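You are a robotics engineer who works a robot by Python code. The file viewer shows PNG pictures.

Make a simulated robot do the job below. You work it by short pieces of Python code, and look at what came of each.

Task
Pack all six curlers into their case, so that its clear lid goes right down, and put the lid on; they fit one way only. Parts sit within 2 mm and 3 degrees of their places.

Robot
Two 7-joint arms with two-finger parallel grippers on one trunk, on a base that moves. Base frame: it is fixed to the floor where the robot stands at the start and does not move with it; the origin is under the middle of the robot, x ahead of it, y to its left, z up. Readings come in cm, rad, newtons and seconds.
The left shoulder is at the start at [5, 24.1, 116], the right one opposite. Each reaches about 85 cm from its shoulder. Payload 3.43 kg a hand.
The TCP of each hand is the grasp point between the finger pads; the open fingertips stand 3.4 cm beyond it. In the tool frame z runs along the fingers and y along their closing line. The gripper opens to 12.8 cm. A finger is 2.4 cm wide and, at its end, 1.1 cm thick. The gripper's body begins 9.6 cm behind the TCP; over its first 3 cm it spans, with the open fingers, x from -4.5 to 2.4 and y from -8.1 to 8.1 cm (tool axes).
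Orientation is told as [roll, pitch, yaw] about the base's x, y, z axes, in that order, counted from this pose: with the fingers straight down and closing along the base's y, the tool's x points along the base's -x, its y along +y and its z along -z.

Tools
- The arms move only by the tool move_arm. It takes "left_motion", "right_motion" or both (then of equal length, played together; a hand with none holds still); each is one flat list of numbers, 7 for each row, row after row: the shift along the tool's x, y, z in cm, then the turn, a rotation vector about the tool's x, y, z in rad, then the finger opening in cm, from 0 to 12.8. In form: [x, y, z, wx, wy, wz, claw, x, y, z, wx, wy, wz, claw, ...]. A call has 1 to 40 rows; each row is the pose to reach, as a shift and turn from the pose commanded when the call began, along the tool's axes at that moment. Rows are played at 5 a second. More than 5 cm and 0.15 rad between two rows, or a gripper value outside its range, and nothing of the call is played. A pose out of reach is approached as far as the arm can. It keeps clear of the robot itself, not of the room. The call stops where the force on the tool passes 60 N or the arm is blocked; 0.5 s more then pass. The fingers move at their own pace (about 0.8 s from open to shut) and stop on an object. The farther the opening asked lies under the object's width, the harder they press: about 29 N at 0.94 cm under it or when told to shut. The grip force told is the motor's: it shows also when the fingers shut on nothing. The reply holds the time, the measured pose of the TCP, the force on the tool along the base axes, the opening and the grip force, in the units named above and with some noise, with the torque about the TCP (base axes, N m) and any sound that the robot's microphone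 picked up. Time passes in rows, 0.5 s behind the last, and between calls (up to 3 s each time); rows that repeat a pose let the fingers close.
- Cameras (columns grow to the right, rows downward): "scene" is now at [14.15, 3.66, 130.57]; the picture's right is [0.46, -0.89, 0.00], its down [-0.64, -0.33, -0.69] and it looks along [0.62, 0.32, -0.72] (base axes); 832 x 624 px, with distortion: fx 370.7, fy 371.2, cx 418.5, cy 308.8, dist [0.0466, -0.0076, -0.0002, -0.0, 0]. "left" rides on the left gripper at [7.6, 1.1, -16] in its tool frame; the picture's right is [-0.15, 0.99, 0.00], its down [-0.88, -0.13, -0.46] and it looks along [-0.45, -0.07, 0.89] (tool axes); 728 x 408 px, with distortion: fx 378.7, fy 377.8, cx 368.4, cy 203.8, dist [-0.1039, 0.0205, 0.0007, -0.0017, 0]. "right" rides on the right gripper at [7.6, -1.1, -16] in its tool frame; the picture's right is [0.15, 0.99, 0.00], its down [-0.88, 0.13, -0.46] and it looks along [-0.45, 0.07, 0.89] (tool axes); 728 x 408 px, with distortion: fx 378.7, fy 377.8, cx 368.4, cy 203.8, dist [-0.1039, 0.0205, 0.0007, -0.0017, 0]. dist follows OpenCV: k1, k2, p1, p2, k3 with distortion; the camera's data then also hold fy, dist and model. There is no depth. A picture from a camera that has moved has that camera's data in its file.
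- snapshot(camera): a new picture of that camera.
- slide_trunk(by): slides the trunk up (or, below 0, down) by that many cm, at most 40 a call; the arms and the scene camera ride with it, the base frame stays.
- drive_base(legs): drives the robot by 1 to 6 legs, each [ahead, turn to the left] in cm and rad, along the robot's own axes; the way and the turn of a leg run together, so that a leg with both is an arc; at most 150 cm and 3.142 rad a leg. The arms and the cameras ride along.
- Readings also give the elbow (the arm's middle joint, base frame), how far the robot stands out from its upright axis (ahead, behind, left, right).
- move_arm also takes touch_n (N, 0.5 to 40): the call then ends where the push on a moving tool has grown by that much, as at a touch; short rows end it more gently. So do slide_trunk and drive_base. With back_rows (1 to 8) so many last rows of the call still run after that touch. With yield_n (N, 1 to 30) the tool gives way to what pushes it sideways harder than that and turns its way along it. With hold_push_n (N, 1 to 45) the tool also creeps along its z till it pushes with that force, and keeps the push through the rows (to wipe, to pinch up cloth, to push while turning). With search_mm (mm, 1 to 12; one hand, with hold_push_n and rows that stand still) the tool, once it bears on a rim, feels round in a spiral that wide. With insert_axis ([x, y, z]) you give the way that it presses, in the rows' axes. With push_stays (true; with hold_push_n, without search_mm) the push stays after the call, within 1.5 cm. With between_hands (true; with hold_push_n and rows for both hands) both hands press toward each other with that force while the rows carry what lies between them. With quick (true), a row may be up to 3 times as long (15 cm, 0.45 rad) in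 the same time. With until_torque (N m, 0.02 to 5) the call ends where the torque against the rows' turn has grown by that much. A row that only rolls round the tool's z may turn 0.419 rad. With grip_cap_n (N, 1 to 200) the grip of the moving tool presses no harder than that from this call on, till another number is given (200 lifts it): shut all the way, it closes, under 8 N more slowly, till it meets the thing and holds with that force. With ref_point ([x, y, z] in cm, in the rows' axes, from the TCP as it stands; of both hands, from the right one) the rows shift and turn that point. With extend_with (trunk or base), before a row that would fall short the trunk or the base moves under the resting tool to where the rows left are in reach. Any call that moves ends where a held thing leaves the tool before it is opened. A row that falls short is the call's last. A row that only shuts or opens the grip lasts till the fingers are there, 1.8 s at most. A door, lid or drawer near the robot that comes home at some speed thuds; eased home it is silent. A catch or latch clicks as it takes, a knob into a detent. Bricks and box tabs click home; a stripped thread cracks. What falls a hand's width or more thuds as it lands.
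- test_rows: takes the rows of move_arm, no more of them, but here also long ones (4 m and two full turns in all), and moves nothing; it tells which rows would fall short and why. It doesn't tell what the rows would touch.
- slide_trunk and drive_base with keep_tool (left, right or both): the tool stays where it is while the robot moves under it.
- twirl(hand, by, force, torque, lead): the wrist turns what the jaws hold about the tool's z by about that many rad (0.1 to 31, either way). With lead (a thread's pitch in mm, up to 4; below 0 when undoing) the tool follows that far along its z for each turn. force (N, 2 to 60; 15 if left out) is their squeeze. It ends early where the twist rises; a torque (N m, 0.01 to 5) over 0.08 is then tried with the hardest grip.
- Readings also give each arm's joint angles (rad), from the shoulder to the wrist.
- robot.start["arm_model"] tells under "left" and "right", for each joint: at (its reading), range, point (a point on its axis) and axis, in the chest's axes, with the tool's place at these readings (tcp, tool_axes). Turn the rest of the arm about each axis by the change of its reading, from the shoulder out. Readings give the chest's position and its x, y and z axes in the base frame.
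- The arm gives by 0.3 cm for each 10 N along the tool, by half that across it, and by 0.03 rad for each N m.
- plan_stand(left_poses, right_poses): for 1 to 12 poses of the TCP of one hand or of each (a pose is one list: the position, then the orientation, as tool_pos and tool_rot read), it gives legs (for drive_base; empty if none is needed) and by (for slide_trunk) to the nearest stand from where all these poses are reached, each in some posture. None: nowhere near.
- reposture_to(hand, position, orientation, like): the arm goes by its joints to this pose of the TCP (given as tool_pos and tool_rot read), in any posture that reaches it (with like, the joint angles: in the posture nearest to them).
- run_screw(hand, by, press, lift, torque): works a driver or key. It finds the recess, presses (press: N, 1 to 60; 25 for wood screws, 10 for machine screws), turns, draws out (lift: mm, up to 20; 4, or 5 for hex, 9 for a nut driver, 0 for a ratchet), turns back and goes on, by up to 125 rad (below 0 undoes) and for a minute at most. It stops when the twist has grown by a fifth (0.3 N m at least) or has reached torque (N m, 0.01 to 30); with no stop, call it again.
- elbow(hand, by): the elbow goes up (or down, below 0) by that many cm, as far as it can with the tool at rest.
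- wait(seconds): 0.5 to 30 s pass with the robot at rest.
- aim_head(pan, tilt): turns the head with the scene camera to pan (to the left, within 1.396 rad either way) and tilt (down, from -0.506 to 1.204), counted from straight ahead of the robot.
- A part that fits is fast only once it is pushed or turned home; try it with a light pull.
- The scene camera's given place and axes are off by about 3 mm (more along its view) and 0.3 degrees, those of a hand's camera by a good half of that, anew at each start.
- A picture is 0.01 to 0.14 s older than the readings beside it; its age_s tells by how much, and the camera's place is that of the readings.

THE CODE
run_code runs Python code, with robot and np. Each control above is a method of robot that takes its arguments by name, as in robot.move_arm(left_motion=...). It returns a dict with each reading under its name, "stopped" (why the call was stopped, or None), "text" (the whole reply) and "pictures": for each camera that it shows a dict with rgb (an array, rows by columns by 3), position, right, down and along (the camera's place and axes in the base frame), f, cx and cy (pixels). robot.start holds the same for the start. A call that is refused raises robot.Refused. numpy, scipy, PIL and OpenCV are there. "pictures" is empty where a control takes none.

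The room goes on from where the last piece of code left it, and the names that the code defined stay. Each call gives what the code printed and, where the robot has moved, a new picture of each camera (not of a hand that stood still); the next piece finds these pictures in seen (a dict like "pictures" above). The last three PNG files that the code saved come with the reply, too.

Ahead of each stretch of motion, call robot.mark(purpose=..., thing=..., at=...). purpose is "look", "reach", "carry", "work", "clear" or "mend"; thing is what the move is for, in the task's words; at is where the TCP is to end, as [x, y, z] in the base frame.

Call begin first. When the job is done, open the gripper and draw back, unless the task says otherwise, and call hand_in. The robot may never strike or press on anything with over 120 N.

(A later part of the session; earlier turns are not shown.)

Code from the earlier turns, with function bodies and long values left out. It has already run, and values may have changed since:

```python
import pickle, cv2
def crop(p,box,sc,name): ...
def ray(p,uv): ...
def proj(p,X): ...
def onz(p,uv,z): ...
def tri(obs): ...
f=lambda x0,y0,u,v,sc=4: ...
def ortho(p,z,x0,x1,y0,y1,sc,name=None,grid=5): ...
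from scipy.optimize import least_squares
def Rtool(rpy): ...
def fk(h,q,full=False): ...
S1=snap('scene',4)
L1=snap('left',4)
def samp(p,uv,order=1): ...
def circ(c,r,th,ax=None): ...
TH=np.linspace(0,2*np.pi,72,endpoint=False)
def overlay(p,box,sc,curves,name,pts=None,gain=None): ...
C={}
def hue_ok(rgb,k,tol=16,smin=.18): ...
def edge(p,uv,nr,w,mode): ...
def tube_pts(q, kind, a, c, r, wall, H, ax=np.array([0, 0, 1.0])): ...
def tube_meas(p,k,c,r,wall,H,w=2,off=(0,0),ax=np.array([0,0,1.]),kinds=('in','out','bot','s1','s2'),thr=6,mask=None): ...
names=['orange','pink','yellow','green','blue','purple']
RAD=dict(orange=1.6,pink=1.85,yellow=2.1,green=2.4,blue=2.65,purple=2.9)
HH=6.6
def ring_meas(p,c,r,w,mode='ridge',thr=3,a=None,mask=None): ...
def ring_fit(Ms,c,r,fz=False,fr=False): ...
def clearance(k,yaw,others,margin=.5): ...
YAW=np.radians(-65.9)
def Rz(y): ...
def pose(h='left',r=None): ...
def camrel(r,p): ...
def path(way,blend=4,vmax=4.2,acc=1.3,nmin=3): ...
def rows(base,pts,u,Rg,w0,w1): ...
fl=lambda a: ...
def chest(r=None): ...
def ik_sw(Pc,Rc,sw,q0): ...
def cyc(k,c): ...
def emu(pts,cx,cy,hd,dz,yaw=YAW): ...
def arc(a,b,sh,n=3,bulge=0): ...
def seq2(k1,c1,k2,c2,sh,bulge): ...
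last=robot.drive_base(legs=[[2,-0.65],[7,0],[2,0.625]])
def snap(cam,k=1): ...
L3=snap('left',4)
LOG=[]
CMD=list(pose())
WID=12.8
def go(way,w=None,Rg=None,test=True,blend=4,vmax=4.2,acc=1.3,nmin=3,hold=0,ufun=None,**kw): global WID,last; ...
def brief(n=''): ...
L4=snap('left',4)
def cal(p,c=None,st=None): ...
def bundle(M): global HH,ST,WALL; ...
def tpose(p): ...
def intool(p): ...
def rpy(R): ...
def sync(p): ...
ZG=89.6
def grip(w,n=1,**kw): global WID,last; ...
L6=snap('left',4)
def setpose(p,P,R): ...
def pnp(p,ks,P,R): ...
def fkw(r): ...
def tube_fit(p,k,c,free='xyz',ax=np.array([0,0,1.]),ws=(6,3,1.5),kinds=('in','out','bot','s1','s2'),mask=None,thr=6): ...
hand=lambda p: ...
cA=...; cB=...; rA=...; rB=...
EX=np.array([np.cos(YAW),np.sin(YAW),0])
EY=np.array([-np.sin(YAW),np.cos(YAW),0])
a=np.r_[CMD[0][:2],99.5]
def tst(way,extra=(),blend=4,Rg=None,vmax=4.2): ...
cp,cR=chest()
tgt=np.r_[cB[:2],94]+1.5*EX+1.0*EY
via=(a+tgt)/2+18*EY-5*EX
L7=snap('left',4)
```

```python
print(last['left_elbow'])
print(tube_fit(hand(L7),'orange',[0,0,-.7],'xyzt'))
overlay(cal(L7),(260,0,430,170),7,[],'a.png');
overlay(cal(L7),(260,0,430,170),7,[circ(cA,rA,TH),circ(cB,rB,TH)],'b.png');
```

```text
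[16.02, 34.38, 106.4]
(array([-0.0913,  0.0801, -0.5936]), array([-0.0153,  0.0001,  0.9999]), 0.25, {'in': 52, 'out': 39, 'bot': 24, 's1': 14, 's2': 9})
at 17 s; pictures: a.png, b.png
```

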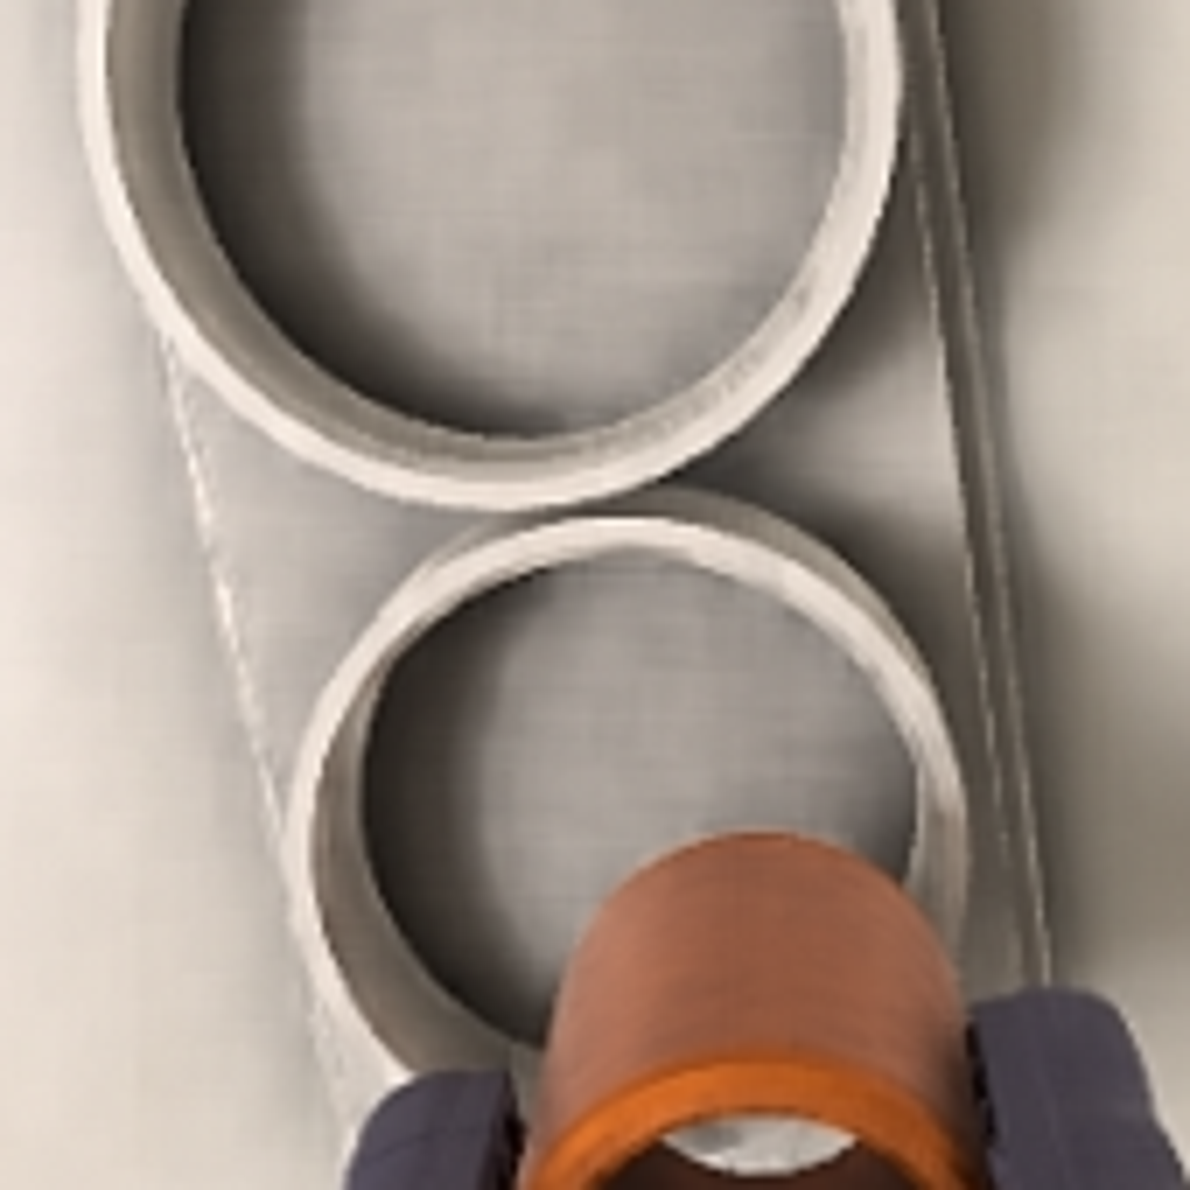

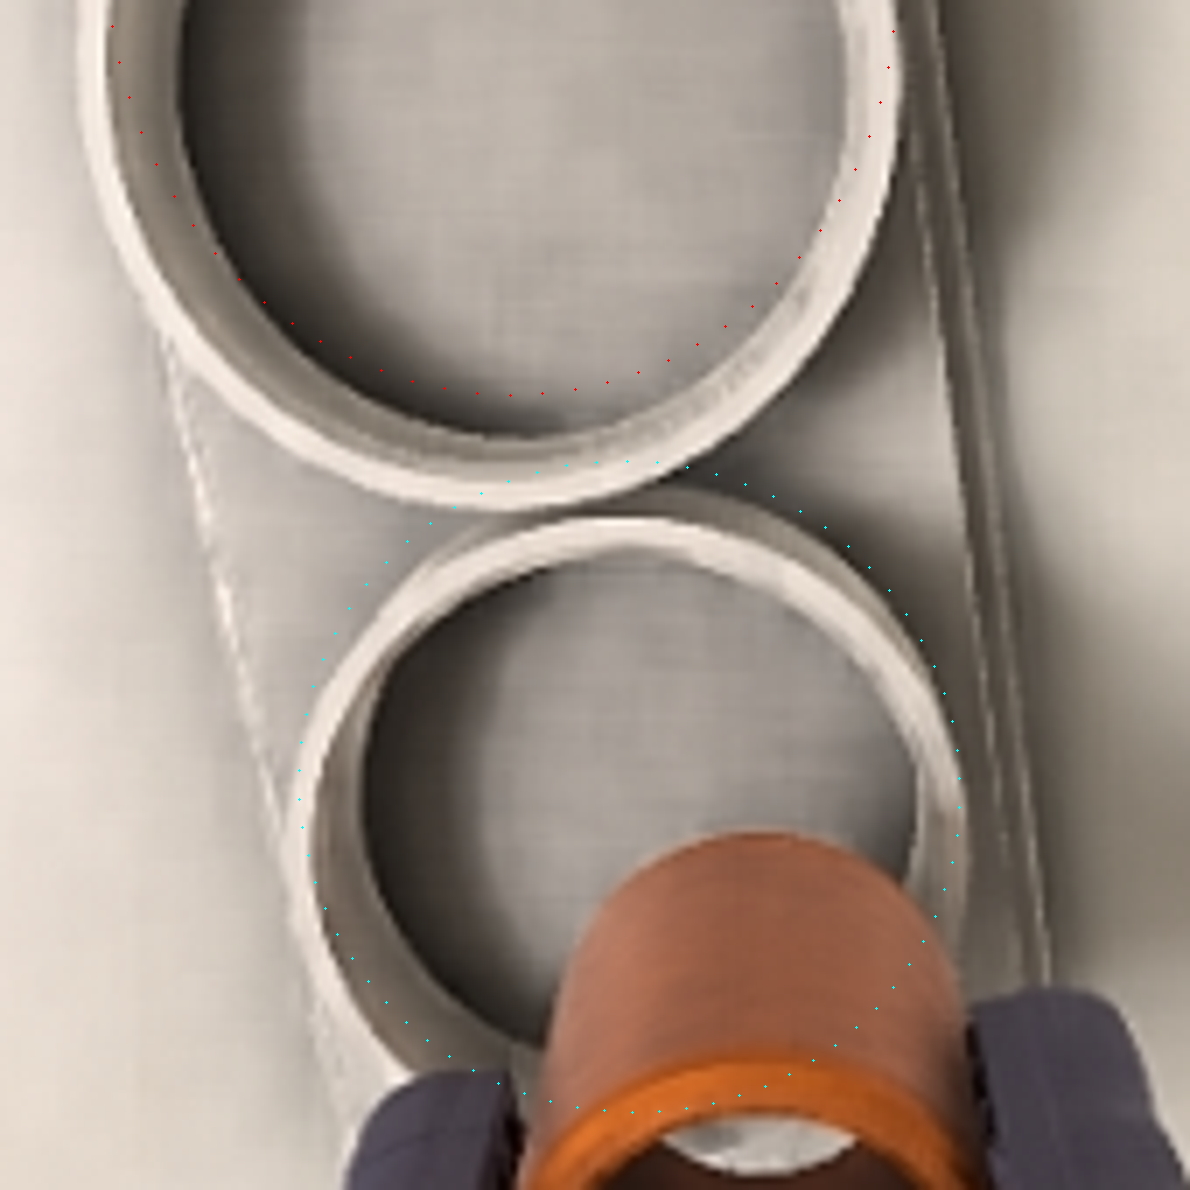

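```python
def whitemask(p,lo=0):
    im=p['rgb'].astype(np.float32); hsv=cv2.cvtColor(cv2.GaussianBlur(im,(0,0),.8)/255,cv2.COLOR_RGB2HSV)
    g=cv2.GaussianBlur(im,(0,0),1.)
    bad=((hsv[...,1]>.27)&(hsv[...,2]>.2))|(g[...,2]-g[...,1]>3)
    bad=cv2.dilate(cv2.morphologyEx(bad.astype(np.uint8),cv2.MORPH_OPEN,np.ones((2,2),np.uint8)),np.ones((5,5),np.uint8))
    H,W=bad.shape
    return lambda m: bad[np.clip(m[:,1].round().astype(int),0,H-1),np.clip(m[:,0].round().astype(int),0,W-1)]==0
TH2=np.linspace(0,2*np.pi,144,endpoint=False)
g7=lambda u,v:f(260,0,u,v,7)
def circ3(p,uvs,z):
    X=onz(cal(p),uvs,z); A=np.c_[2*X[:,:2],np.ones(len(X))]; w=np.linalg.lstsq(A,(X[:,:2]**2).sum(1),rcond=None)[0]
    return np.r_[w[:2],z],np.sqrt(w[2]+w[0]**2+w[1]**2)
mk=whitemask(L7); pts=[]
for nm,uvs,z,mode in [('Bfloor',[(362,800),(545,1047),(918,810),(420,975)],82.7,'up'),('Afloor',[(180,70),(530,437),(847,90),(300,345)],82.7,'up'),('Brim',[(630,516),(966,830),(290,860),(860,610)],85.1,'down'),('Arim',[(78,40),(500,511),(902,60),(760,410)],85.1,'down')]:
    c,r=circ3(L7,[g7(*u) for u in uvs],z)
    for w in (2,1.5):
        m=ring_meas(L7,c,r,w,mode,5,TH2,mk); c,r,e,nn=ring_fit([m],c,r,fz=True)
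    print(nm,c,r,e,nn); pts.append(m[2])
overlay(cal(L7),(260,0,430,170),7,[],'a.png',np.concatenate(pts),gain=(0,400));
```

```text
Bfloor [30.3041 58.0792 82.7   ] 2.857554273882409 0.188273534130784 67
Afloor [27.4325 64.3809 82.7   ] 3.1337814617599573 0.1116865351869274 82
Brim [30.3088 58.1051 85.1   ] 3.248307606945311 0.13485993112343997 89
Arim [27.4344 64.3854 85.1   ] 3.508578648455786 0.10234654547443797 80
at 17 s; pictures: a.png
```

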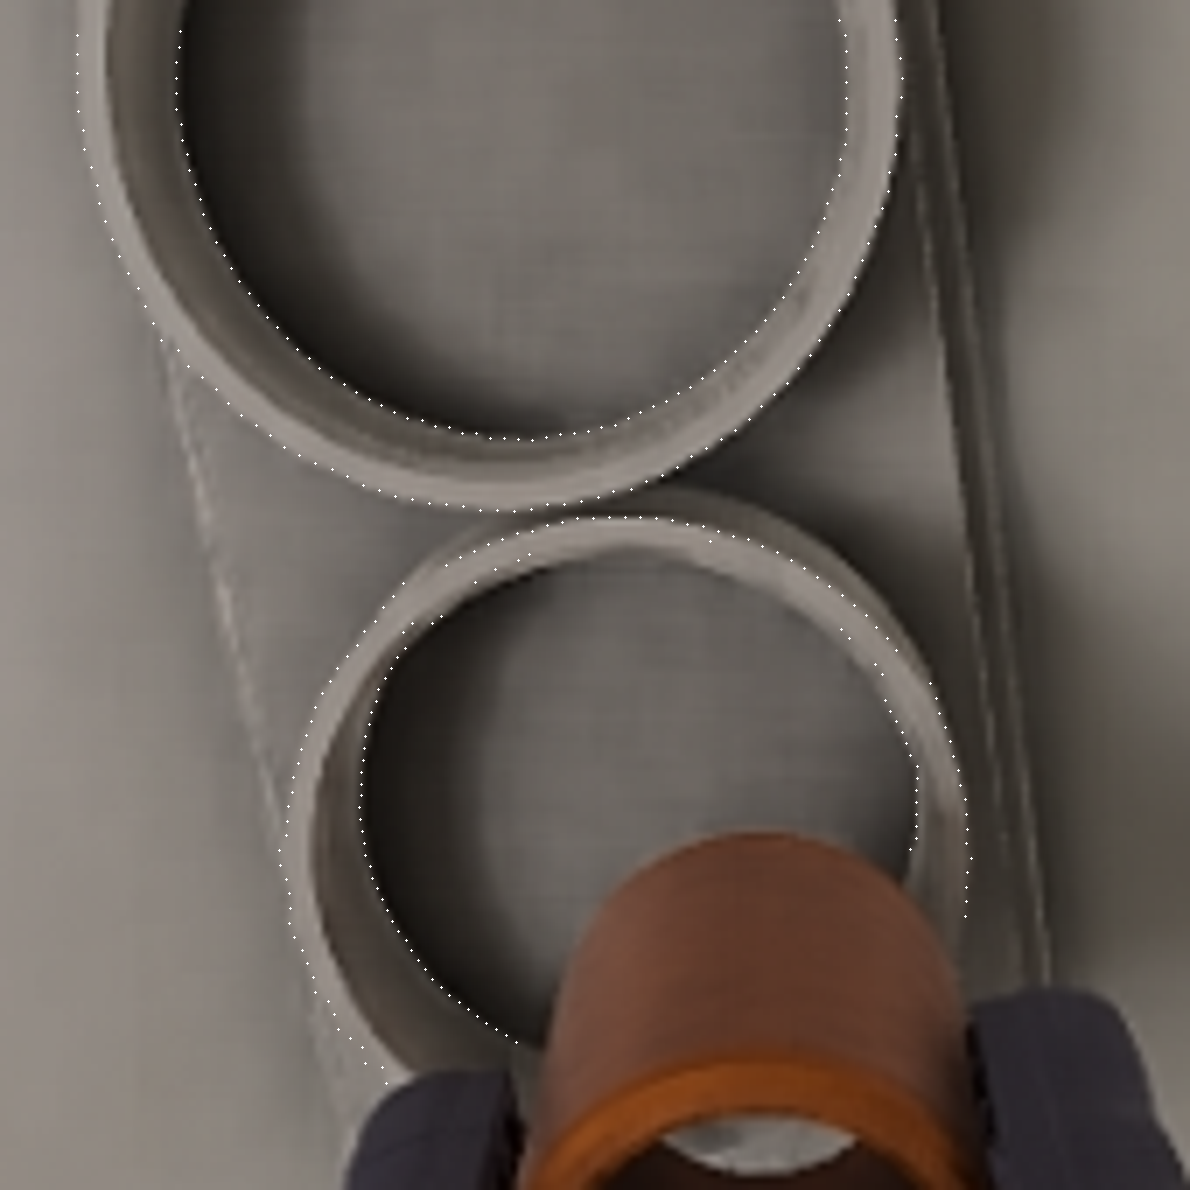

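```python
cB=np.array([30.308,58.10,85.1]); cA=np.array([27.434,64.385,85.1]); ZF=82.7
SP=6.905; CANG=np.arctan2(*(cA-cB)[1::-1]); print(np.degrees(CANG))
def case_fit(p,c0=None,ws=(4,2,1.5),free='xyza',floor='AB',mask=None):
    q=cal(p); mk0=whitemask(p); mk=mk0 if mask is None else (lambda m: mk0(m)&mask(m))
    x0=np.r_[cB if c0 is None else c0,CANG]; x=x0.copy()
    def rings(x):
        b=x[:3]; a=b+SP*np.array([np.cos(x[3]),np.sin(x[3]),0]); dz=np.array([0,0,2.4])
        o=[(b,3.248,'down'),(a,3.508,'down')]
        if 'B' in floor: o.append((b-dz,2.87,'up'))
        if 'A' in floor: o.append((a-dz,3.134,'up'))
        return o
    for w in ws:
        Ms=[]
        for c,r,mode in rings(x):
            a=TH2
            if mode=='up':
                X=circ(c,r,a); Y=X+(q['position']-X)*2.2/(q['position'][2]-X[:,2:]); a=a[np.linalg.norm(Y[:,:2]-c[:2],axis=1)<r]
            Ms.append(ring_meas(p,c,r,w,mode,5,a,mk))
        def res(x):
            return np.r_[np.concatenate([((proj(q,circ(c,r,a))-m)*nr).sum(1) for (c,r,_),(_,a,m,nr) in zip(rings(x),Ms)]),(x[2]-x0[2])*(1e-3 if 'z' in free else 1e4),(x[3]-x0[3])*(1e-3 if 'a' in free else 1e5)]
        z=least_squares(res,x,loss='soft_l1',f_scale=.25); x=z.x
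    case_fit.pts=np.concatenate([m[2] for m in Ms]); rr=rings(x)
    return rr[0][0],rr[1][0],round(np.degrees(x[3]),2),round(float(np.median(np.abs(z.fun[:-2]))),2),[len(m[1]) for m in Ms]
print(case_fit(L7))
def syncpos(p): CMD[0]=tpose(p)[0].copy()
syncpos(L7)
t=cB-0.01*EX-0.075*EY
go([np.r_[t[:2],93],np.r_[t[:2],90.0]],blend=1.2,acc=.6)
L8=snap('left',4); r8=last; P,R=tpose(L8); print(P,rpy(R),last['left_elbow'])
print(case_fit(L8))
print(tube_fit(L8,'orange',P+0.075*EY-[0,0,.72],'xy'),tube_fit(hand(L8),'orange',[0,0.07,-.72],'xy'))
overlay(cal(L8),(260,0,450,230),5,[],'a.png',case_fit.pts,gain=(0,350));
```

```text
114.57363424675947
(array([30.3079, 58.1056, 85.1058]), array([27.4333, 64.3838, 85.1058]), np.float64(114.6), 0.1, [88, 80, 46, 82])
6 t 18.5 stop None cmd [30.2355 58.0785 90.    ] pos [30.25, 58.19, 89.98] [0.0, 0.001, -1.148] F [-0.1, -1.0, 0.1] T [0.0, 0.01, 0.0] w 3.41 13.3 q [-1.119, 0.473, 1.827, 1.353, 1.049, -1.902, -2.124] chest [14.07, -10.89, 116.08] {}
[30.2387 58.2315 90.0251] [-0.0006  0.002  -1.1488] [15.5, 33.4, 104.92]
(array([30.3068, 58.2392, 85.1458]), array([27.4277, 64.5153, 85.1458]), np.float64(114.64), 0.11, [52, 90, 0, 94])
(array([30.3072, 58.2516, 89.3051]), array([0., 0., 1.]), 0.21, {'in': 50, 'out': 36, 'bot': 19, 's1': 8, 's2': 10}) (array([ 0.0137,  0.0697, -0.72  ]), array([0., 0., 1.]), 0.21, {'in': 52, 'out': 36, 'bot': 19, 's1': 8, 's2': 11})
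at 19 s; pictures: scene, left, a.png
```

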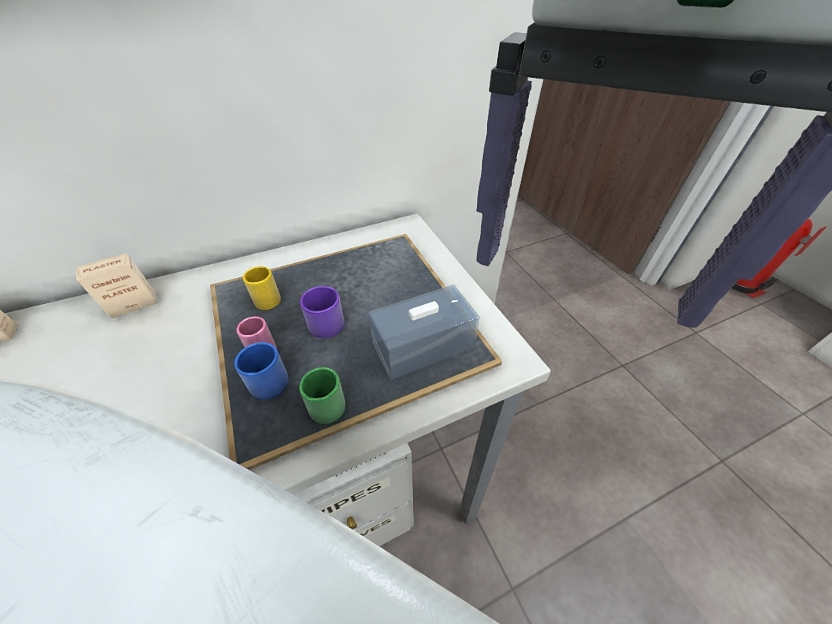

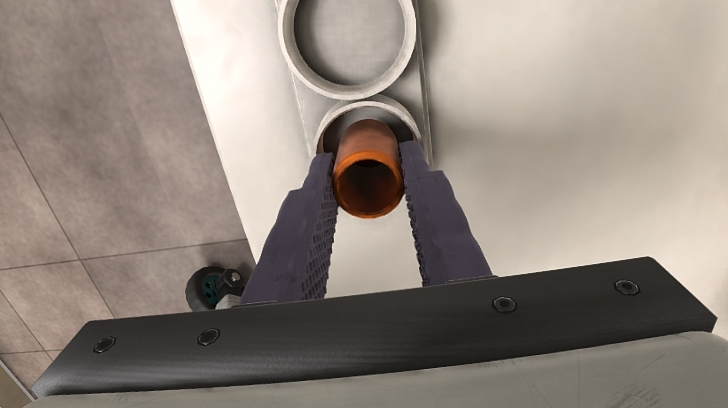

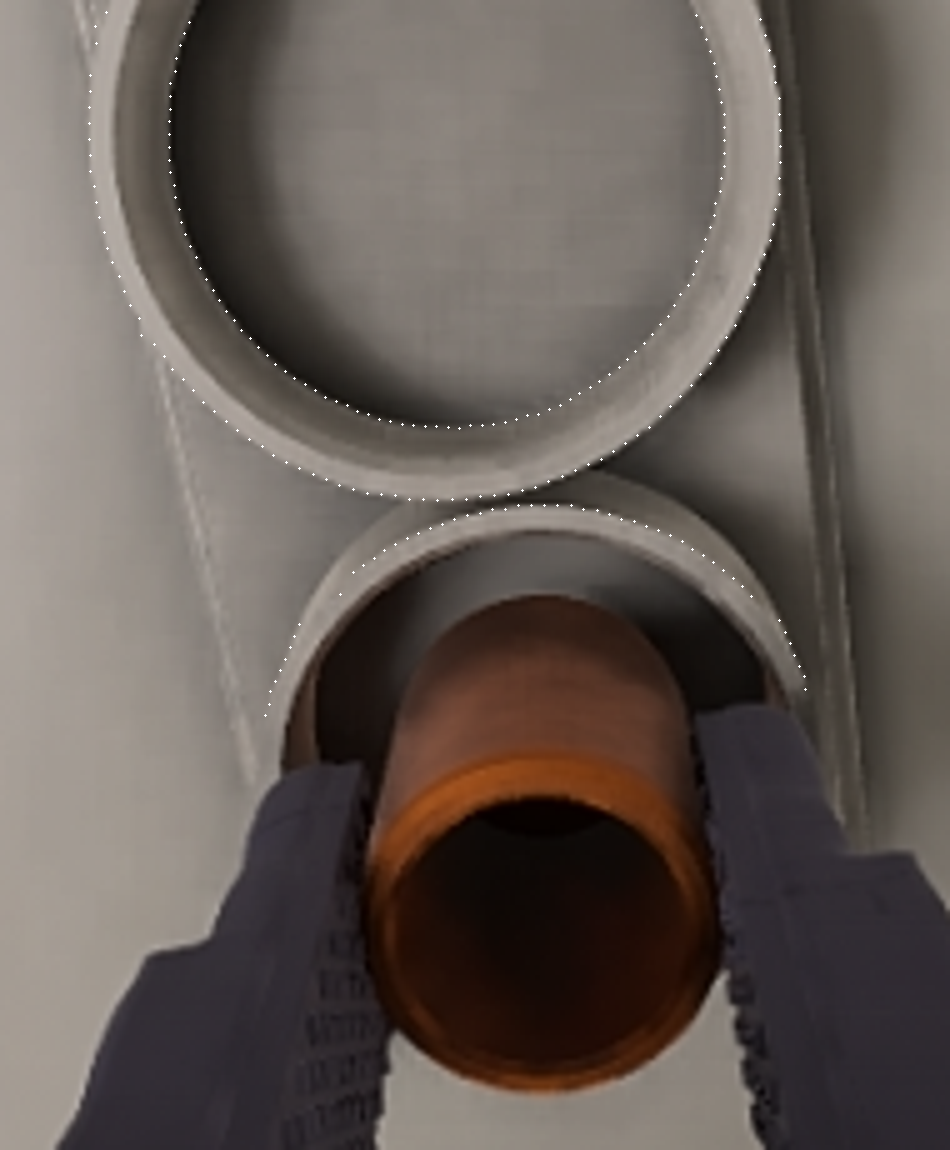

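```python
def down(dzs,dxy=(0,0),touch=2.5):
    global last
    dzs=np.array(dzs,float); pts=CMD[0]+np.c_[np.outer(np.ones(len(dzs)),dxy),-dzs]
    rw=rows(CMD,pts,np.ones(len(pts)),CMD[1],WID,WID); z0=last['left_tool_pos'][2]
    last=robot.move_arm(left_motion=fl(rw),touch_n=touch)
    CMD[0]=pts[-1].copy() if not last['stopped'] else CMD[0]+np.r_[dxy,last['left_tool_pos'][2]-z0]
    LOG.append((last,CMD[0].copy())); brief(len(rw))
down([.15,.3,.4,.5,.6,.7,.8,.9],touch=2)
print(last['text'])
L9=snap('left',4); P,R=tpose(L9); print(P,rpy(R)); print(case_fit(L9))
print(tube_fit(L9,'orange',P+0.075*EY-[0,0,.72],'xy'),tube_fit(hand(L9),'orange',[0,0.07,-.72],'xy'))
```

```text
8 t 19.5 stop stopped in row 3 (left hand): the force on the tool changed by as much as was asked; the commanded pose now lies on the row's line, as far along as the tool got cmd [30.2355 58.0785 89.93  ] pos [30.39, 58.27, 89.91] [0.0, 0.001, -1.148] F [0.2, -0.2, 0.2] T [0.0, -0.02, 0.0] w 3.41 13.7 q [-1.119, 0.473, 1.826, 1.351, 1.049, -1.901, -2.124] chest [14.07, -10.89, 116.08] {}
time_s: 19.5
left_tool_pos: [30.39, 58.27, 89.91]
left_tool_rot: [0.0, 0.001, -1.148]
left_force: [0.2, -0.2, 0.2]
left_ft_torque: [0.0, -0.02, 0.0]
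left_width: 3.41
left_grip_force: 13.7
left_joint angles: [-1.119, 0.473, 1.826, 1.351, 1.049, -1.901, -2.124]
left_elbow: [15.6, 33.3, 104.7]
right_tool_pos: [48.32, -25.95, 115.34]
right_tool_rot: [-0.002, -0.001, -0.482]
right_force: [-1.0, 0.1, 0.0]
right_ft_torque: [-0.03, 0.0, 0.0]
right_width: 12.78
right_grip_force: 0.1
right_joint angles: [1.913, 0.084, -1.22, 1.48, -1.239, 1.958, -1.618]
right_elbow: [32.74, -48.55, 127.07]
left joints allow a turn about the tool's z of: [0.873, -5.061]
trunk travel left (down, up): [-33.1, 7.0]
robot x, y, heading: [14.13, -10.86, -0.483]
stands out: [41.8, 28.0, 76.7, 31.1]
chest position: [14.07, -10.89, 116.08]
chest axes: [[0.8855, -0.4647, 0.0], [0.4647, 0.8855, 0.0], [0.0, 0.0, 1.0]]
head pan, tilt: [0.473, 0.806]
stopped in row 3 (left hand): the force on the tool changed by as much as was asked; the commanded pose now lies on the row's line, as far along as the tool got
[30.2533 58.1225 89.9685] [-0.0008  0.0016 -1.1494]
(array([30.2603, 58.1282, 85.1526]), array([27.3848, 64.406 , 85.1526]), np.float64(114.61), 0.11, [54, 89, 0, 94])
(array([30.3204, 58.1408, 89.2485]), array([0., 0., 1.]), 0.21, {'in': 52, 'out': 36, 'bot': 19, 's1': 11, 's2': 9}) (array([ 0.0152,  0.0699, -0.72  ]), array([0., 0., 1.]), 0.22, {'in': 52, 'out': 37, 'bot': 19, 's1': 11, 's2': 10})
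at 20 s; pictures: scene
```

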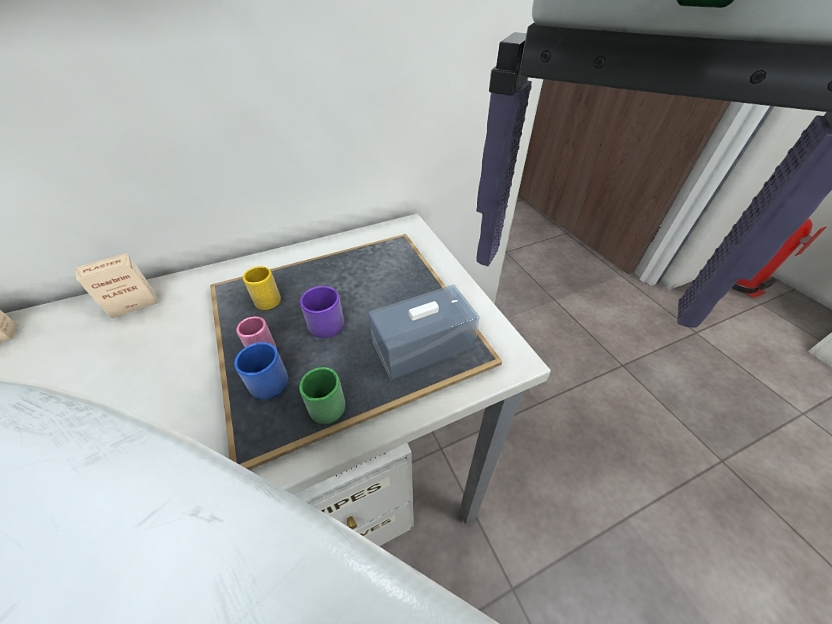

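```python
down([.15,.3,.45,.6,.75],dxy=(-.03,0),touch=4)
def chk(k,c,zh=-.72):
    p=snap('left',4); P,R=tpose(p); cf=case_fit(p); cc=cf['BA'.index(c)]
    t=tube_fit(p,k,P+0.075*EY+[0,0,zh],'xy'); h=tube_fit(hand(p),k,[0,0.07,zh],'xy')
    print('tcp',P,rpy(R),'\ncase',cf,'\nheld',h,'\nheld-collar',(t[0]-cc),'tcp over rim',round(P[2]-cc[2],3)); return p,t[0]-cc
L10,d=chk('orange','B')
```

```text
5 t 20.7 stop stopped in row 3 (left hand): the force on the tool changed by as much as was asked; the commanded pose now lies on the row's line, as far along as the tool got cmd [30.2055 58.0785 89.93  ] pos [30.39, 58.26, 89.91] [0.0, -0.001, -1.148] F [-0.2, 0.3, -0.7] T [0.02, 0.01, -0.01] w 3.41 13.7 q [-1.119, 0.473, 1.824, 1.351, 1.051, -1.901, -2.124] chest [14.07, -10.9, 116.08] {}
tcp [30.2531 58.1108 89.9693] [-0.0009  0.0015 -1.1493] 
case (array([30.2591, 58.1267, 85.1525]), array([27.3861, 64.4056, 85.1525]), np.float64(114.59), 0.11, [54, 89, 2, 93]) 
held (array([ 0.0148,  0.0703, -0.72  ]), array([0., 0., 1.]), 0.22, {'in': 52, 'out': 37, 'bot': 19, 's1': 11, 's2': 8}) 
held-collar [0.0611 0.0012 4.0969] tcp over rim 4.817
at 21 s; pictures: scene
```

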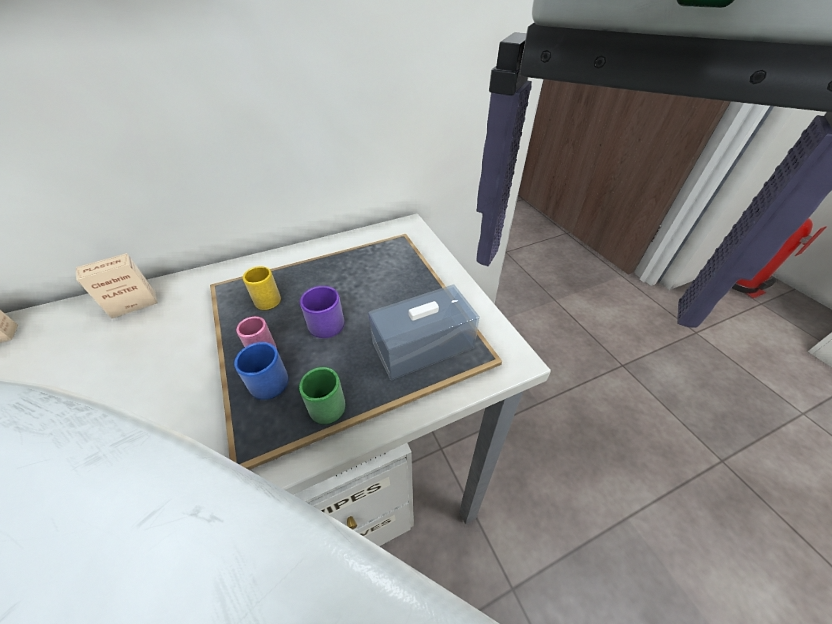

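```python
def release(w,way,w2=None,blend=3,**kw):
    global last,WID
    pts,u=path([CMD[0]]+list(way),blend,**kw); rw=rows(CMD,pts,u,CMD[1],w,w)
    if w2 is not None:
        hi=np.cumsum(pts[:,2]>CMD[0][2]+3.5)>0; rw[:,6]=w+(w2-w)*np.clip(np.cumsum(hi)/3,0,1)
    rw=np.r_[[[0,0,0,0,0,0,w]],rw]
    t_=robot.test_rows(left_motion=fl(rw))['text']
    if 'every row' not in t_: raise RuntimeError(t_)
    last=robot.move_arm(left_motion=fl(rw)); WID=rw[-1,6]; CMD[0]=pts[-1].copy(); LOG.append((last,CMD[0].copy())); brief(len(rw))
up=CMD[0]+[0,0,5.0]; e_=up+4*EX+1.5*EY
robot.mark(purpose='clear',thing='orange curler',at=fl(e_))
release(5.7,[up,e_],blend=1.5)
L11=snap('left',4); r11=last; P,R=tpose(L11); print(P,rpy(R))
cf=case_fit(L11); print(cf)
for fr in ('xy','xyz'):
    t=tube_fit(L11,'orange',cf[0]+[0,0,4.1],fr); print(t,(t[0]-cf[0])@EX,(t[0]-cf[0])@EY)
overlay(cal(L11),(260,0,430,150),7,[],'a.png',np.r_[case_fit.pts,tube_fit.pts],gain=(0,300));
```

```text
Traceback (most recent call last):
  File "code29", line 13, in <module>
    release(5.7,[up,e_],blend=1.5)
    ~~~~~~~^^^^^^^^^^^^^^^^^^^^^^^
  File "code29", line 9, in release
    if 'every row' not in t_: raise RuntimeError(t_)
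                              ^^^^^^^^^^^^^^^^^^^^^^
RuntimeError: left hand would fall short: row 5, 6, 7 (row 5: joint 1, 6 at its end (1 is at the shoulder); short by 0.8 cm and 0.0 rad; another posture of the arm reaches the last pose; with extend_with the robot looks for a place from which the rows are in reach)
at 21 s; pictures: scene
```

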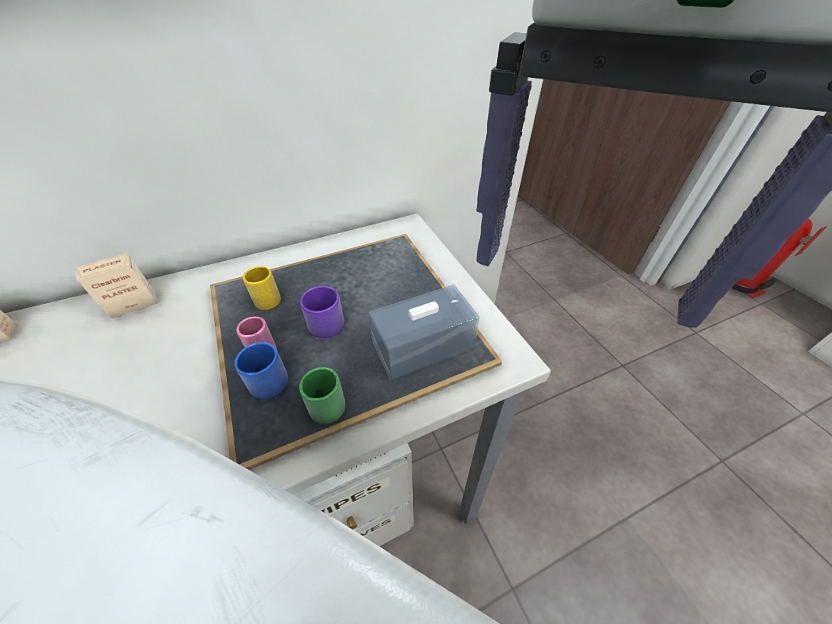

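```python
def bez(a,b,bul,al,z=None,n=7):
    a=np.array(a,float);b=np.array(b,float); v=(a+b)/2+bul*EY-al*EX
    if z: v[2]=z
    return [(1-t)**2*a+2*t*(1-t)*v+t*t*b for t in np.linspace(0,1,n+1)[1:]]
def tpts(pts,dz=0):
    pts=np.array(pts,float)-[0,0,dz]
    return robot.test_rows(left_motion=fl(rows(CMD,pts,np.ones(len(pts)),Rz(YAW),WID,WID)))['text'].replace('left hand would fall short','').replace(' (1 is at the shoulder)','')[:100]
for dz in (4,5,6,6.8):
  for bul in (14,20):
    y=C['yellow'][:2]; b_=C['purple'][:2]; st=CMD[0]+[0,0,dz]
    pts=[st,st+4*EX+2*EY]+bez(st+4*EX+2*EY,np.r_[y,95],bul,5)+[np.r_[y,89.6],np.r_[y,98]]+bez(np.r_[y,98],np.r_[cB[:2],97.3],bul,5)+[np.r_[cB[:2],93],np.r_[cB[:2],89.6],np.r_[cB[:2],95]]+bez(np.r_[cB[:2],95],np.r_[b_,95],bul,5)+[np.r_[b_,89.6],np.r_[b_,98],[66.3,-15.4,98],[66.3,-15.4,93.5]]
    print(dz,bul,len(pts),tpts(pts,dz))
```

```text
4 14 32 every row is in reach
4 20 32 every row is in reach
5 14 32 every row is in reach
5 20 32 every row is in reach
6 14 32 every row is in reach
6 20 32 every row is in reach
6.8 14 32 every row is in reach
6.8 20 32 every row is in reach
at 21 s; pictures: scene
```

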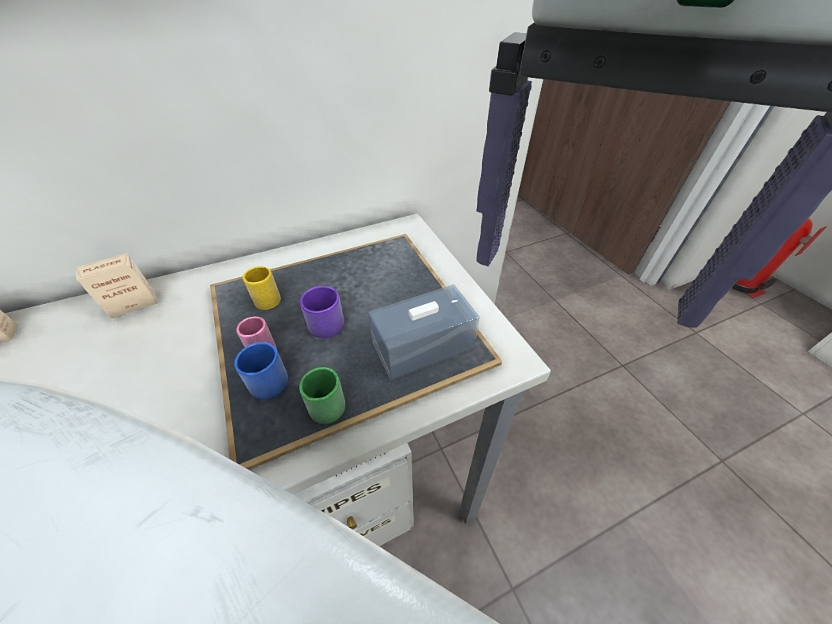

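```python
e_=CMD[0]+[0,0,6.5]+4*EX+2*EY
robot.mark(purpose='clear',thing='orange curler',at=fl(e_))
grip(5.7)
L10b=snap('left',4)
last=robot.slide_trunk(by=6.5); CMD[0]=CMD[0]+[0,0,6.5]; brief()
L10c=snap('left',4)
go([e_])
L11=snap('left',4); r11=last
for p in (L10b,L10c,L11):
    P,R=tpose(p); print(P,rpy(R))
    cf=case_fit(p); print(cf)
    for fr in ('xy','xyz'):
        t=tube_fit(p,'orange',cf[0]+[0,0,4.1],fr); print('  ',t,round((t[0]-cf[0])@EX,3),round((t[0]-cf[0])@EY,3),round(t[0][2]-cf[0][2],3))
overlay(cal(L11),(240,0,410,150),7,[],'a.png',np.r_[case_fit.pts,tube_fit.pts],gain=(0,300));
```

```text
t 21.4 stop None cmd [30.2055 58.0785 89.93  ] pos [30.39, 58.26, 89.91] [0.0, -0.001, -1.148] F [0.0, -0.3, 0.4] T [-0.01, 0.01, 0.01] w 5.7 0.0 q [-1.119, 0.473, 1.824, 1.351, 1.049, -1.901, -2.124] chest [14.07, -10.89, 116.08] {'left_mean force': [0.16, 0.07, 0.2], 'right_mean force': [-0.08, -0.07, 0.12]}
 t 22.8 stop None cmd [30.2055 58.0785 96.43  ] pos [30.35, 58.18, 96.4] [0.0, -0.001, -1.148] F [-0.5, 0.1, -0.7] T [-0.01, -0.01, -0.01] w 5.7 0.0 q [-1.119, 0.471, 1.824, 1.353, 1.051, -1.899, -2.122] chest [14.15, -10.91, 122.4] {}
4 t 23.9 stop None cmd [33.6644 55.2438 96.43  ] pos [33.7, 55.29, 96.34] [0.0, 0.001, -1.148] F [-0.2, 0.1, -0.5] T [0.0, -0.02, 0.0] w 5.7 0.0 q [-1.07, 0.469, 1.782, 1.499, 1.056, -1.944, -1.988] chest [14.14, -10.92, 122.4] {}
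[30.2551 58.1112 89.9694] [-0.0008  0.0015 -1.1493]
(array([30.2645, 58.1274, 85.1491]), array([27.3867, 64.4041, 85.1491]), np.float64(114.63), 0.11, [58, 89, 18, 93])
   (array([30.3334, 58.1327, 89.2491]), array([0., 0., 1.]), 0.21, {'in': 62, 'out': 37, 'bot': 19, 's1': 13, 's2': 15}) 0.023 0.065 4.1
   (array([30.339 , 58.1185, 89.2151]), array([0., 0., 1.]), 0.2, {'in': 61, 'out': 37, 'bot': 19, 's1': 13, 's2': 15}) 0.038 0.064 4.066
[30.2833 58.2212 96.2978] [ 0.0002  0.0003 -1.1485]
(array([30.3032, 58.2518, 84.9995]), array([27.4314, 64.5313, 84.9995]), np.float64(114.58), 0.15, [95, 91, 9, 96])
   (array([30.3848, 58.2468, 89.0995]), array([0., 0., 1.]), 0.2, {'in': 54, 'out': 33, 'bot': 24, 's2': 15}) 0.038 0.072 4.1
   (array([30.3882, 58.2378, 89.0691]), array([0., 0., 1.]), 0.21, {'in': 54, 'out': 33, 'bot': 24, 's2': 15}) 0.047 0.072 4.07
[33.7322 55.2828 96.3909] [-0.0003  0.0012 -1.1483]
(array([30.2946, 58.1858, 85.0584]), array([27.4094, 64.4591, 85.0584]), np.float64(114.7), 0.18, [130, 39, 14, 19])
   (array([30.3961, 58.1468, 89.1584]), array([0., 0., 1.]), 0.22, {'in': 51, 'out': 16, 'bot': 22, 's1': 14, 's2': 14}) 0.077 0.077 4.1
   (array([30.4145, 58.2016, 89.8177]), array([0., 0., 1.]), 0.32, {'in': 58, 'out': 19, 'bot': 22, 's1': 13, 's2': 14}) 0.035 0.116 4.759
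at 24 s; pictures: scene, right, left, a.png
```

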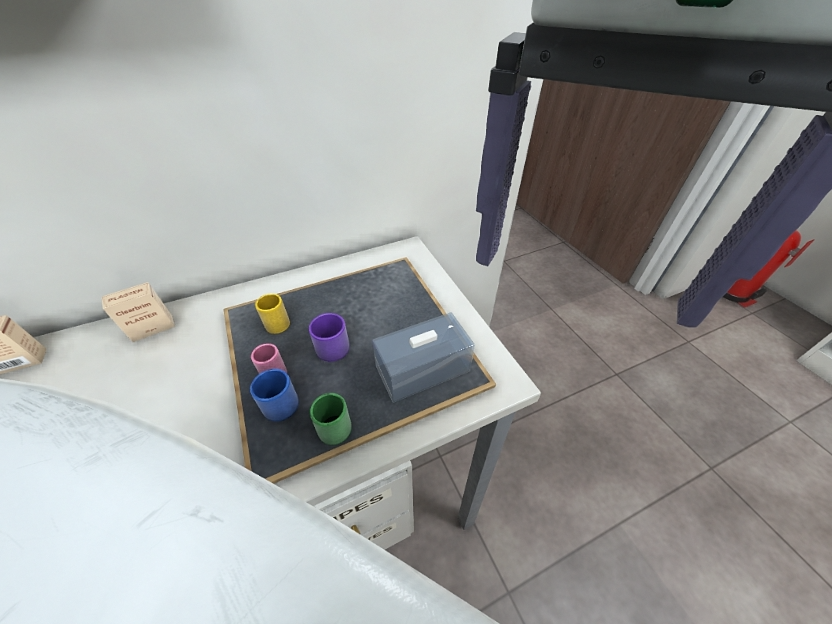

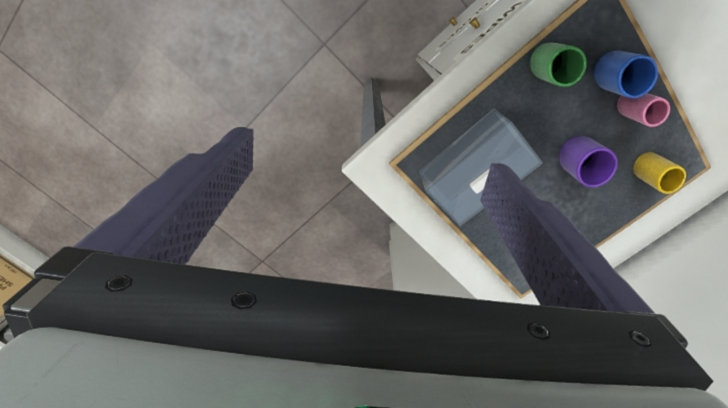

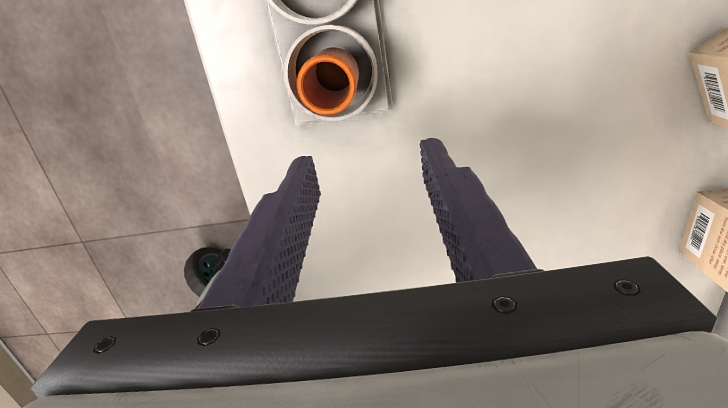

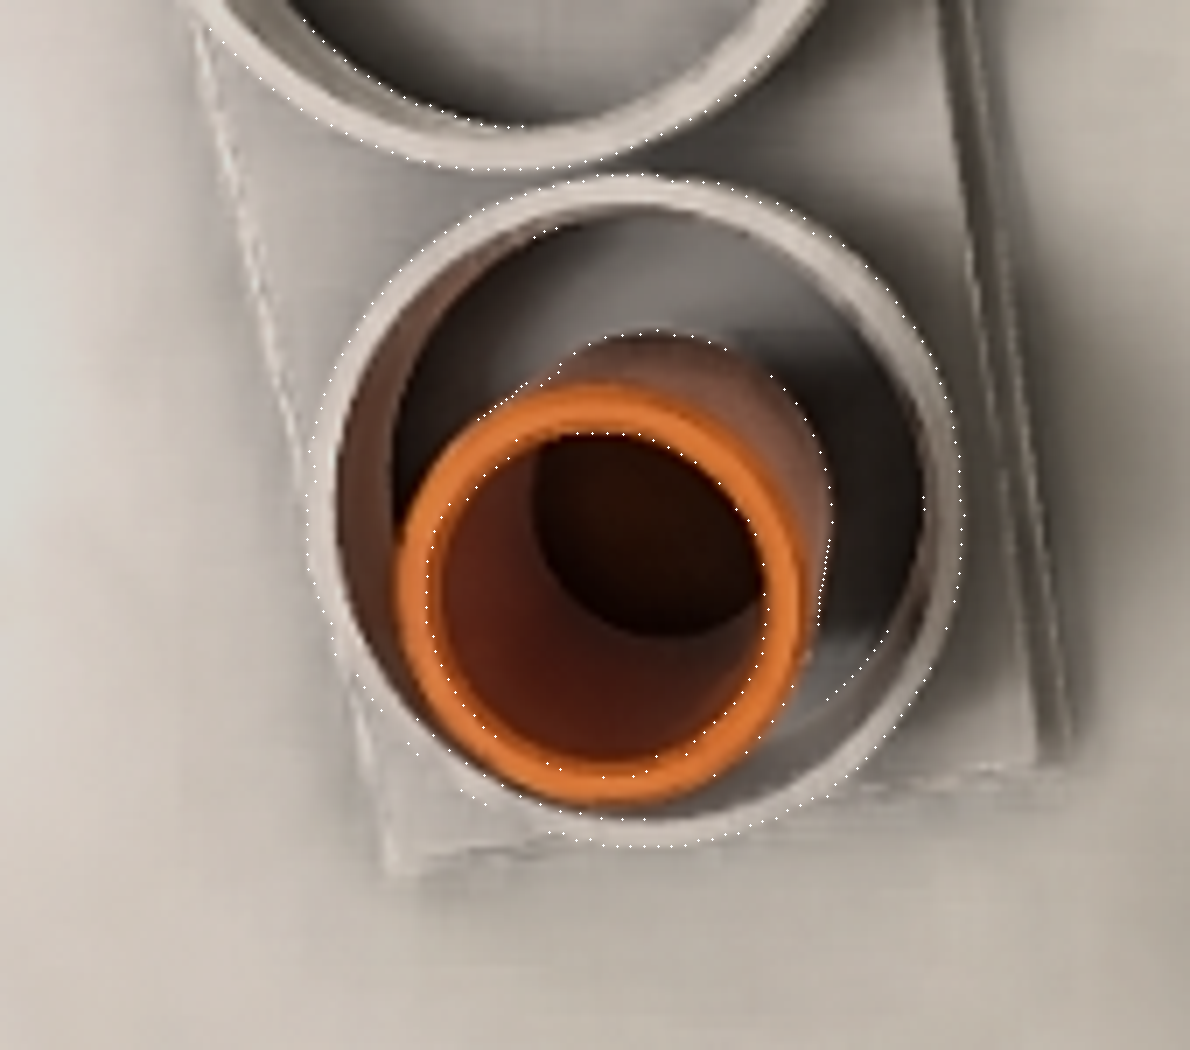

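```python
def vis_in(q,c,r,depth,a=TH2):
    X=circ(c,r,a); Y=X+(q['position']-X)*depth/(q['position'][2]-X[:,2:]); return a[np.linalg.norm(Y[:,:2]-c[:2],axis=1)<r-.12]
for p,ks in [(L4,['pink','blue','yellow','purple']),(L3,['pink','blue','yellow']),(L6,['pink','blue'])]:
    P,R,e=pnp(p,names[1:],*tpose(p)); pp=setpose(p,P,R)
    for k in ks:
        c=C[k]-[0,0,HH-.05]; r=RAD[k]-.4
        m=ring_meas(pp,c,r,2.5,'up',2,vis_in(cal(pp),c,r,HH))
        if len(m[1])>5: print(k,len(m[1]),'wall',(RAD[k]-np.median(np.linalg.norm(onz(cal(pp),m[2],c[2])[:,:2]-c[:2],axis=1))).round(3))
V=[L7,L8,L10b,L10c,L11]; MM=[]; T_=[]
for i,p in enumerate(V):
    cf=case_fit(p); mk=whitemask(p); q=cal(p); T_.append(cB-cf[0])
    for j,(c,r,mode) in enumerate([(cf[0],3.248,'down'),(cf[1],3.508,'down'),(cf[0]-[0,0,2.4],2.87,'up'),(cf[1]-[0,0,2.4],3.134,'up')]):
        m=ring_meas(p,c,r,1.5,mode,5,TH2 if j<2 else vis_in(q,c,r,2.2),mk if j!=2 or i==0 else None)
        if j==2 and i in(1,2): continue
        MM.append((i,j,m))
    if i>=2:
        t=tube_fit(p,'orange',cf[0]+[0,0,4.1],'xy')[0]
        MM.append((i,4,ring_meas(p,t,RAD['orange']-.18,2.5,'ridge',2,TH2)))
def res(x):
    b=x[:3]; a=b+x[4]*np.array([np.cos(x[3]),np.sin(x[3]),0]); dz=np.array([0,0,x[5]])
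    rg=[(b,x[6]),(a,x[7]),(b-dz,x[8]),(a-dz,x[9]),(b+x[10]*EX+x[11]*EY+[0,0,x[12]],x[13])]
    T=x[14:].reshape(-1,3); o=[]
    for i,j,(p,aa,m,nr) in MM: o.append(((proj(QV[i],circ(rg[j][0]-T[i],rg[j][1],aa))-m)*nr).sum(1))
    r=np.concatenate(o); res.r=r; r=np.sign(r)*np.sqrt(np.log1p((r/.3)**2))*.3
    return np.r_[r,T.ravel()/.08*.5,((tpose(L10b)[0][2]+T[2,2]-.72)-rg[4][0][2])*100]
QV=[cal(p) for p in V]
z=least_squares(res,np.r_[cB,CANG,SP,2.4,3.248,3.508,2.87,3.134,0.05,0.05,4.1,1.59,np.ravel(T_)],x_scale='jac'); x=z.x
print('B',x[:3],'ang',np.degrees(x[3]),'SP',x[4],'depth',x[5],'radii',x[6:10],'orange',x[10:14],'\n',x[14:].reshape(-1,3),np.median(np.abs(res.r)))
```

```text
pink 67 wall 0.379
blue 53 wall 0.384
yellow 42 wall 0.384
purple 44 wall 0.391
pink 50 wall 0.387
blue 55 wall 0.378
yellow 46 wall 0.386
pink 61 wall 0.377
blue 43 wall 0.388
B [30.287  58.222  85.2426] ang 114.60122173914522 SP 6.85867627116904 depth 2.3606706437815266 radii [3.2274 3.4847 2.8464 3.1091] orange [0.1151 0.0344 3.97   1.5418] 
 [[-0.0173  0.0748 -0.0141]
 [-0.0035 -0.0622 -0.0348]
 [ 0.0367  0.0492 -0.037 ]
 [-0.0049 -0.0769  0.063 ]
 [-0.0108  0.0155  0.023 ]] 0.15286759523462756
at 24 s; pictures: none, as the robot has not moved
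```

```python
cB=x[:3].copy(); CANG=x[3]; SP=x[4]; DEP=x[5]; RC=x[6:10].copy(); cA=cB+SP*np.array([np.cos(CANG),np.sin(CANG),0]); TOR=3.97
def case_fit(p,c0=None,ws=(4,2,1.5),free='xyza',floor='AB',mask=None):
    q=cal(p); mk0=whitemask(p); mk=mk0 if mask is None else (lambda m: mk0(m)&mask(m))
    x0=np.r_[cB if c0 is None else c0,CANG]; x=x0.copy()
    def rings(x):
        b=x[:3]; a=b+SP*np.array([np.cos(x[3]),np.sin(x[3]),0]); dz=np.array([0,0,DEP])
        o=[(b,RC[0],'down'),(a,RC[1],'down')]
        if 'B' in floor: o.append((b-dz,RC[2],'up'))
        if 'A' in floor: o.append((a-dz,RC[3],'up'))
        return o
    for w in ws:
        Ms=[ring_meas(p,c,r,w,mode,5,TH2 if mode=='down' else vis_in(q,c,r,2.2),mk) for c,r,mode in rings(x)]
        def res(x):
            return np.r_[np.concatenate([((proj(q,circ(c,r,a))-m)*nr).sum(1) for (c,r,_),(_,a,m,nr) in zip(rings(x),Ms)]),(x[2]-x0[2])*(1e-3 if 'z' in free else 1e4),(x[3]-x0[3])*(1e-3 if 'a' in free else 1e5)]
        z=least_squares(res,x,loss='soft_l1',f_scale=.25); x=z.x
    case_fit.pts=np.concatenate([m[2] for m in Ms]); rr=rings(x)
    return rr[0][0],rr[1][0],round(float(np.degrees(x[3])),2),round(float(np.median(np.abs(z.fun[:-2]))),2),[len(m[1]) for m in Ms]
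def viapt(a,b,bul,al,z=None):
    v=(np.array(a)+np.array(b))/2+bul*EY-al*EX
    if z: v[2]=z
    return v
k='yellow'; g=C[k]-0.075*EY; h=np.r_[g[:2],94.3]
robot.mark(purpose='reach',thing='yellow curler',at=fl(np.r_[g[:2],ZG]))
go([viapt(CMD[0],h,13,5,98),h],blend=40)
def look(k):
    p=snap('left',4); P,R=tpose(p); t=tube_fit(p,k,C[k],'xyz'); print('tcp',P,rpy(R),'tube',t,'rel',(t[0]-P)@EX,(t[0]-P)@EY); return p,t[0]-P
L12,d=look(k)
```

```text
19 t 28.1 stop None cmd [75.9003 12.5824 94.3   ] pos [76.07, 12.59, 94.3] [0.0, 0.001, -1.146] F [0.3, -0.4, -0.3] T [-0.01, -0.01, 0.0] w 5.7 0.0 q [-0.883, 1.977, 0.482, 1.532, 1.868, -1.155, -0.501] chest [14.18, -10.82, 122.42] {}
tcp [75.9505 12.6448 94.2904] [-0.0003  0.0026 -1.1473] tube (array([75.9337, 12.5302, 89.0212]), array([0., 0., 1.]), 0.21, {'in': 21, 'out': 40, 'bot': 23, 's1': 16, 's2': 16}) rel 0.09769252220295871 -0.06203403731855552
at 28 s; pictures: scene, left
```

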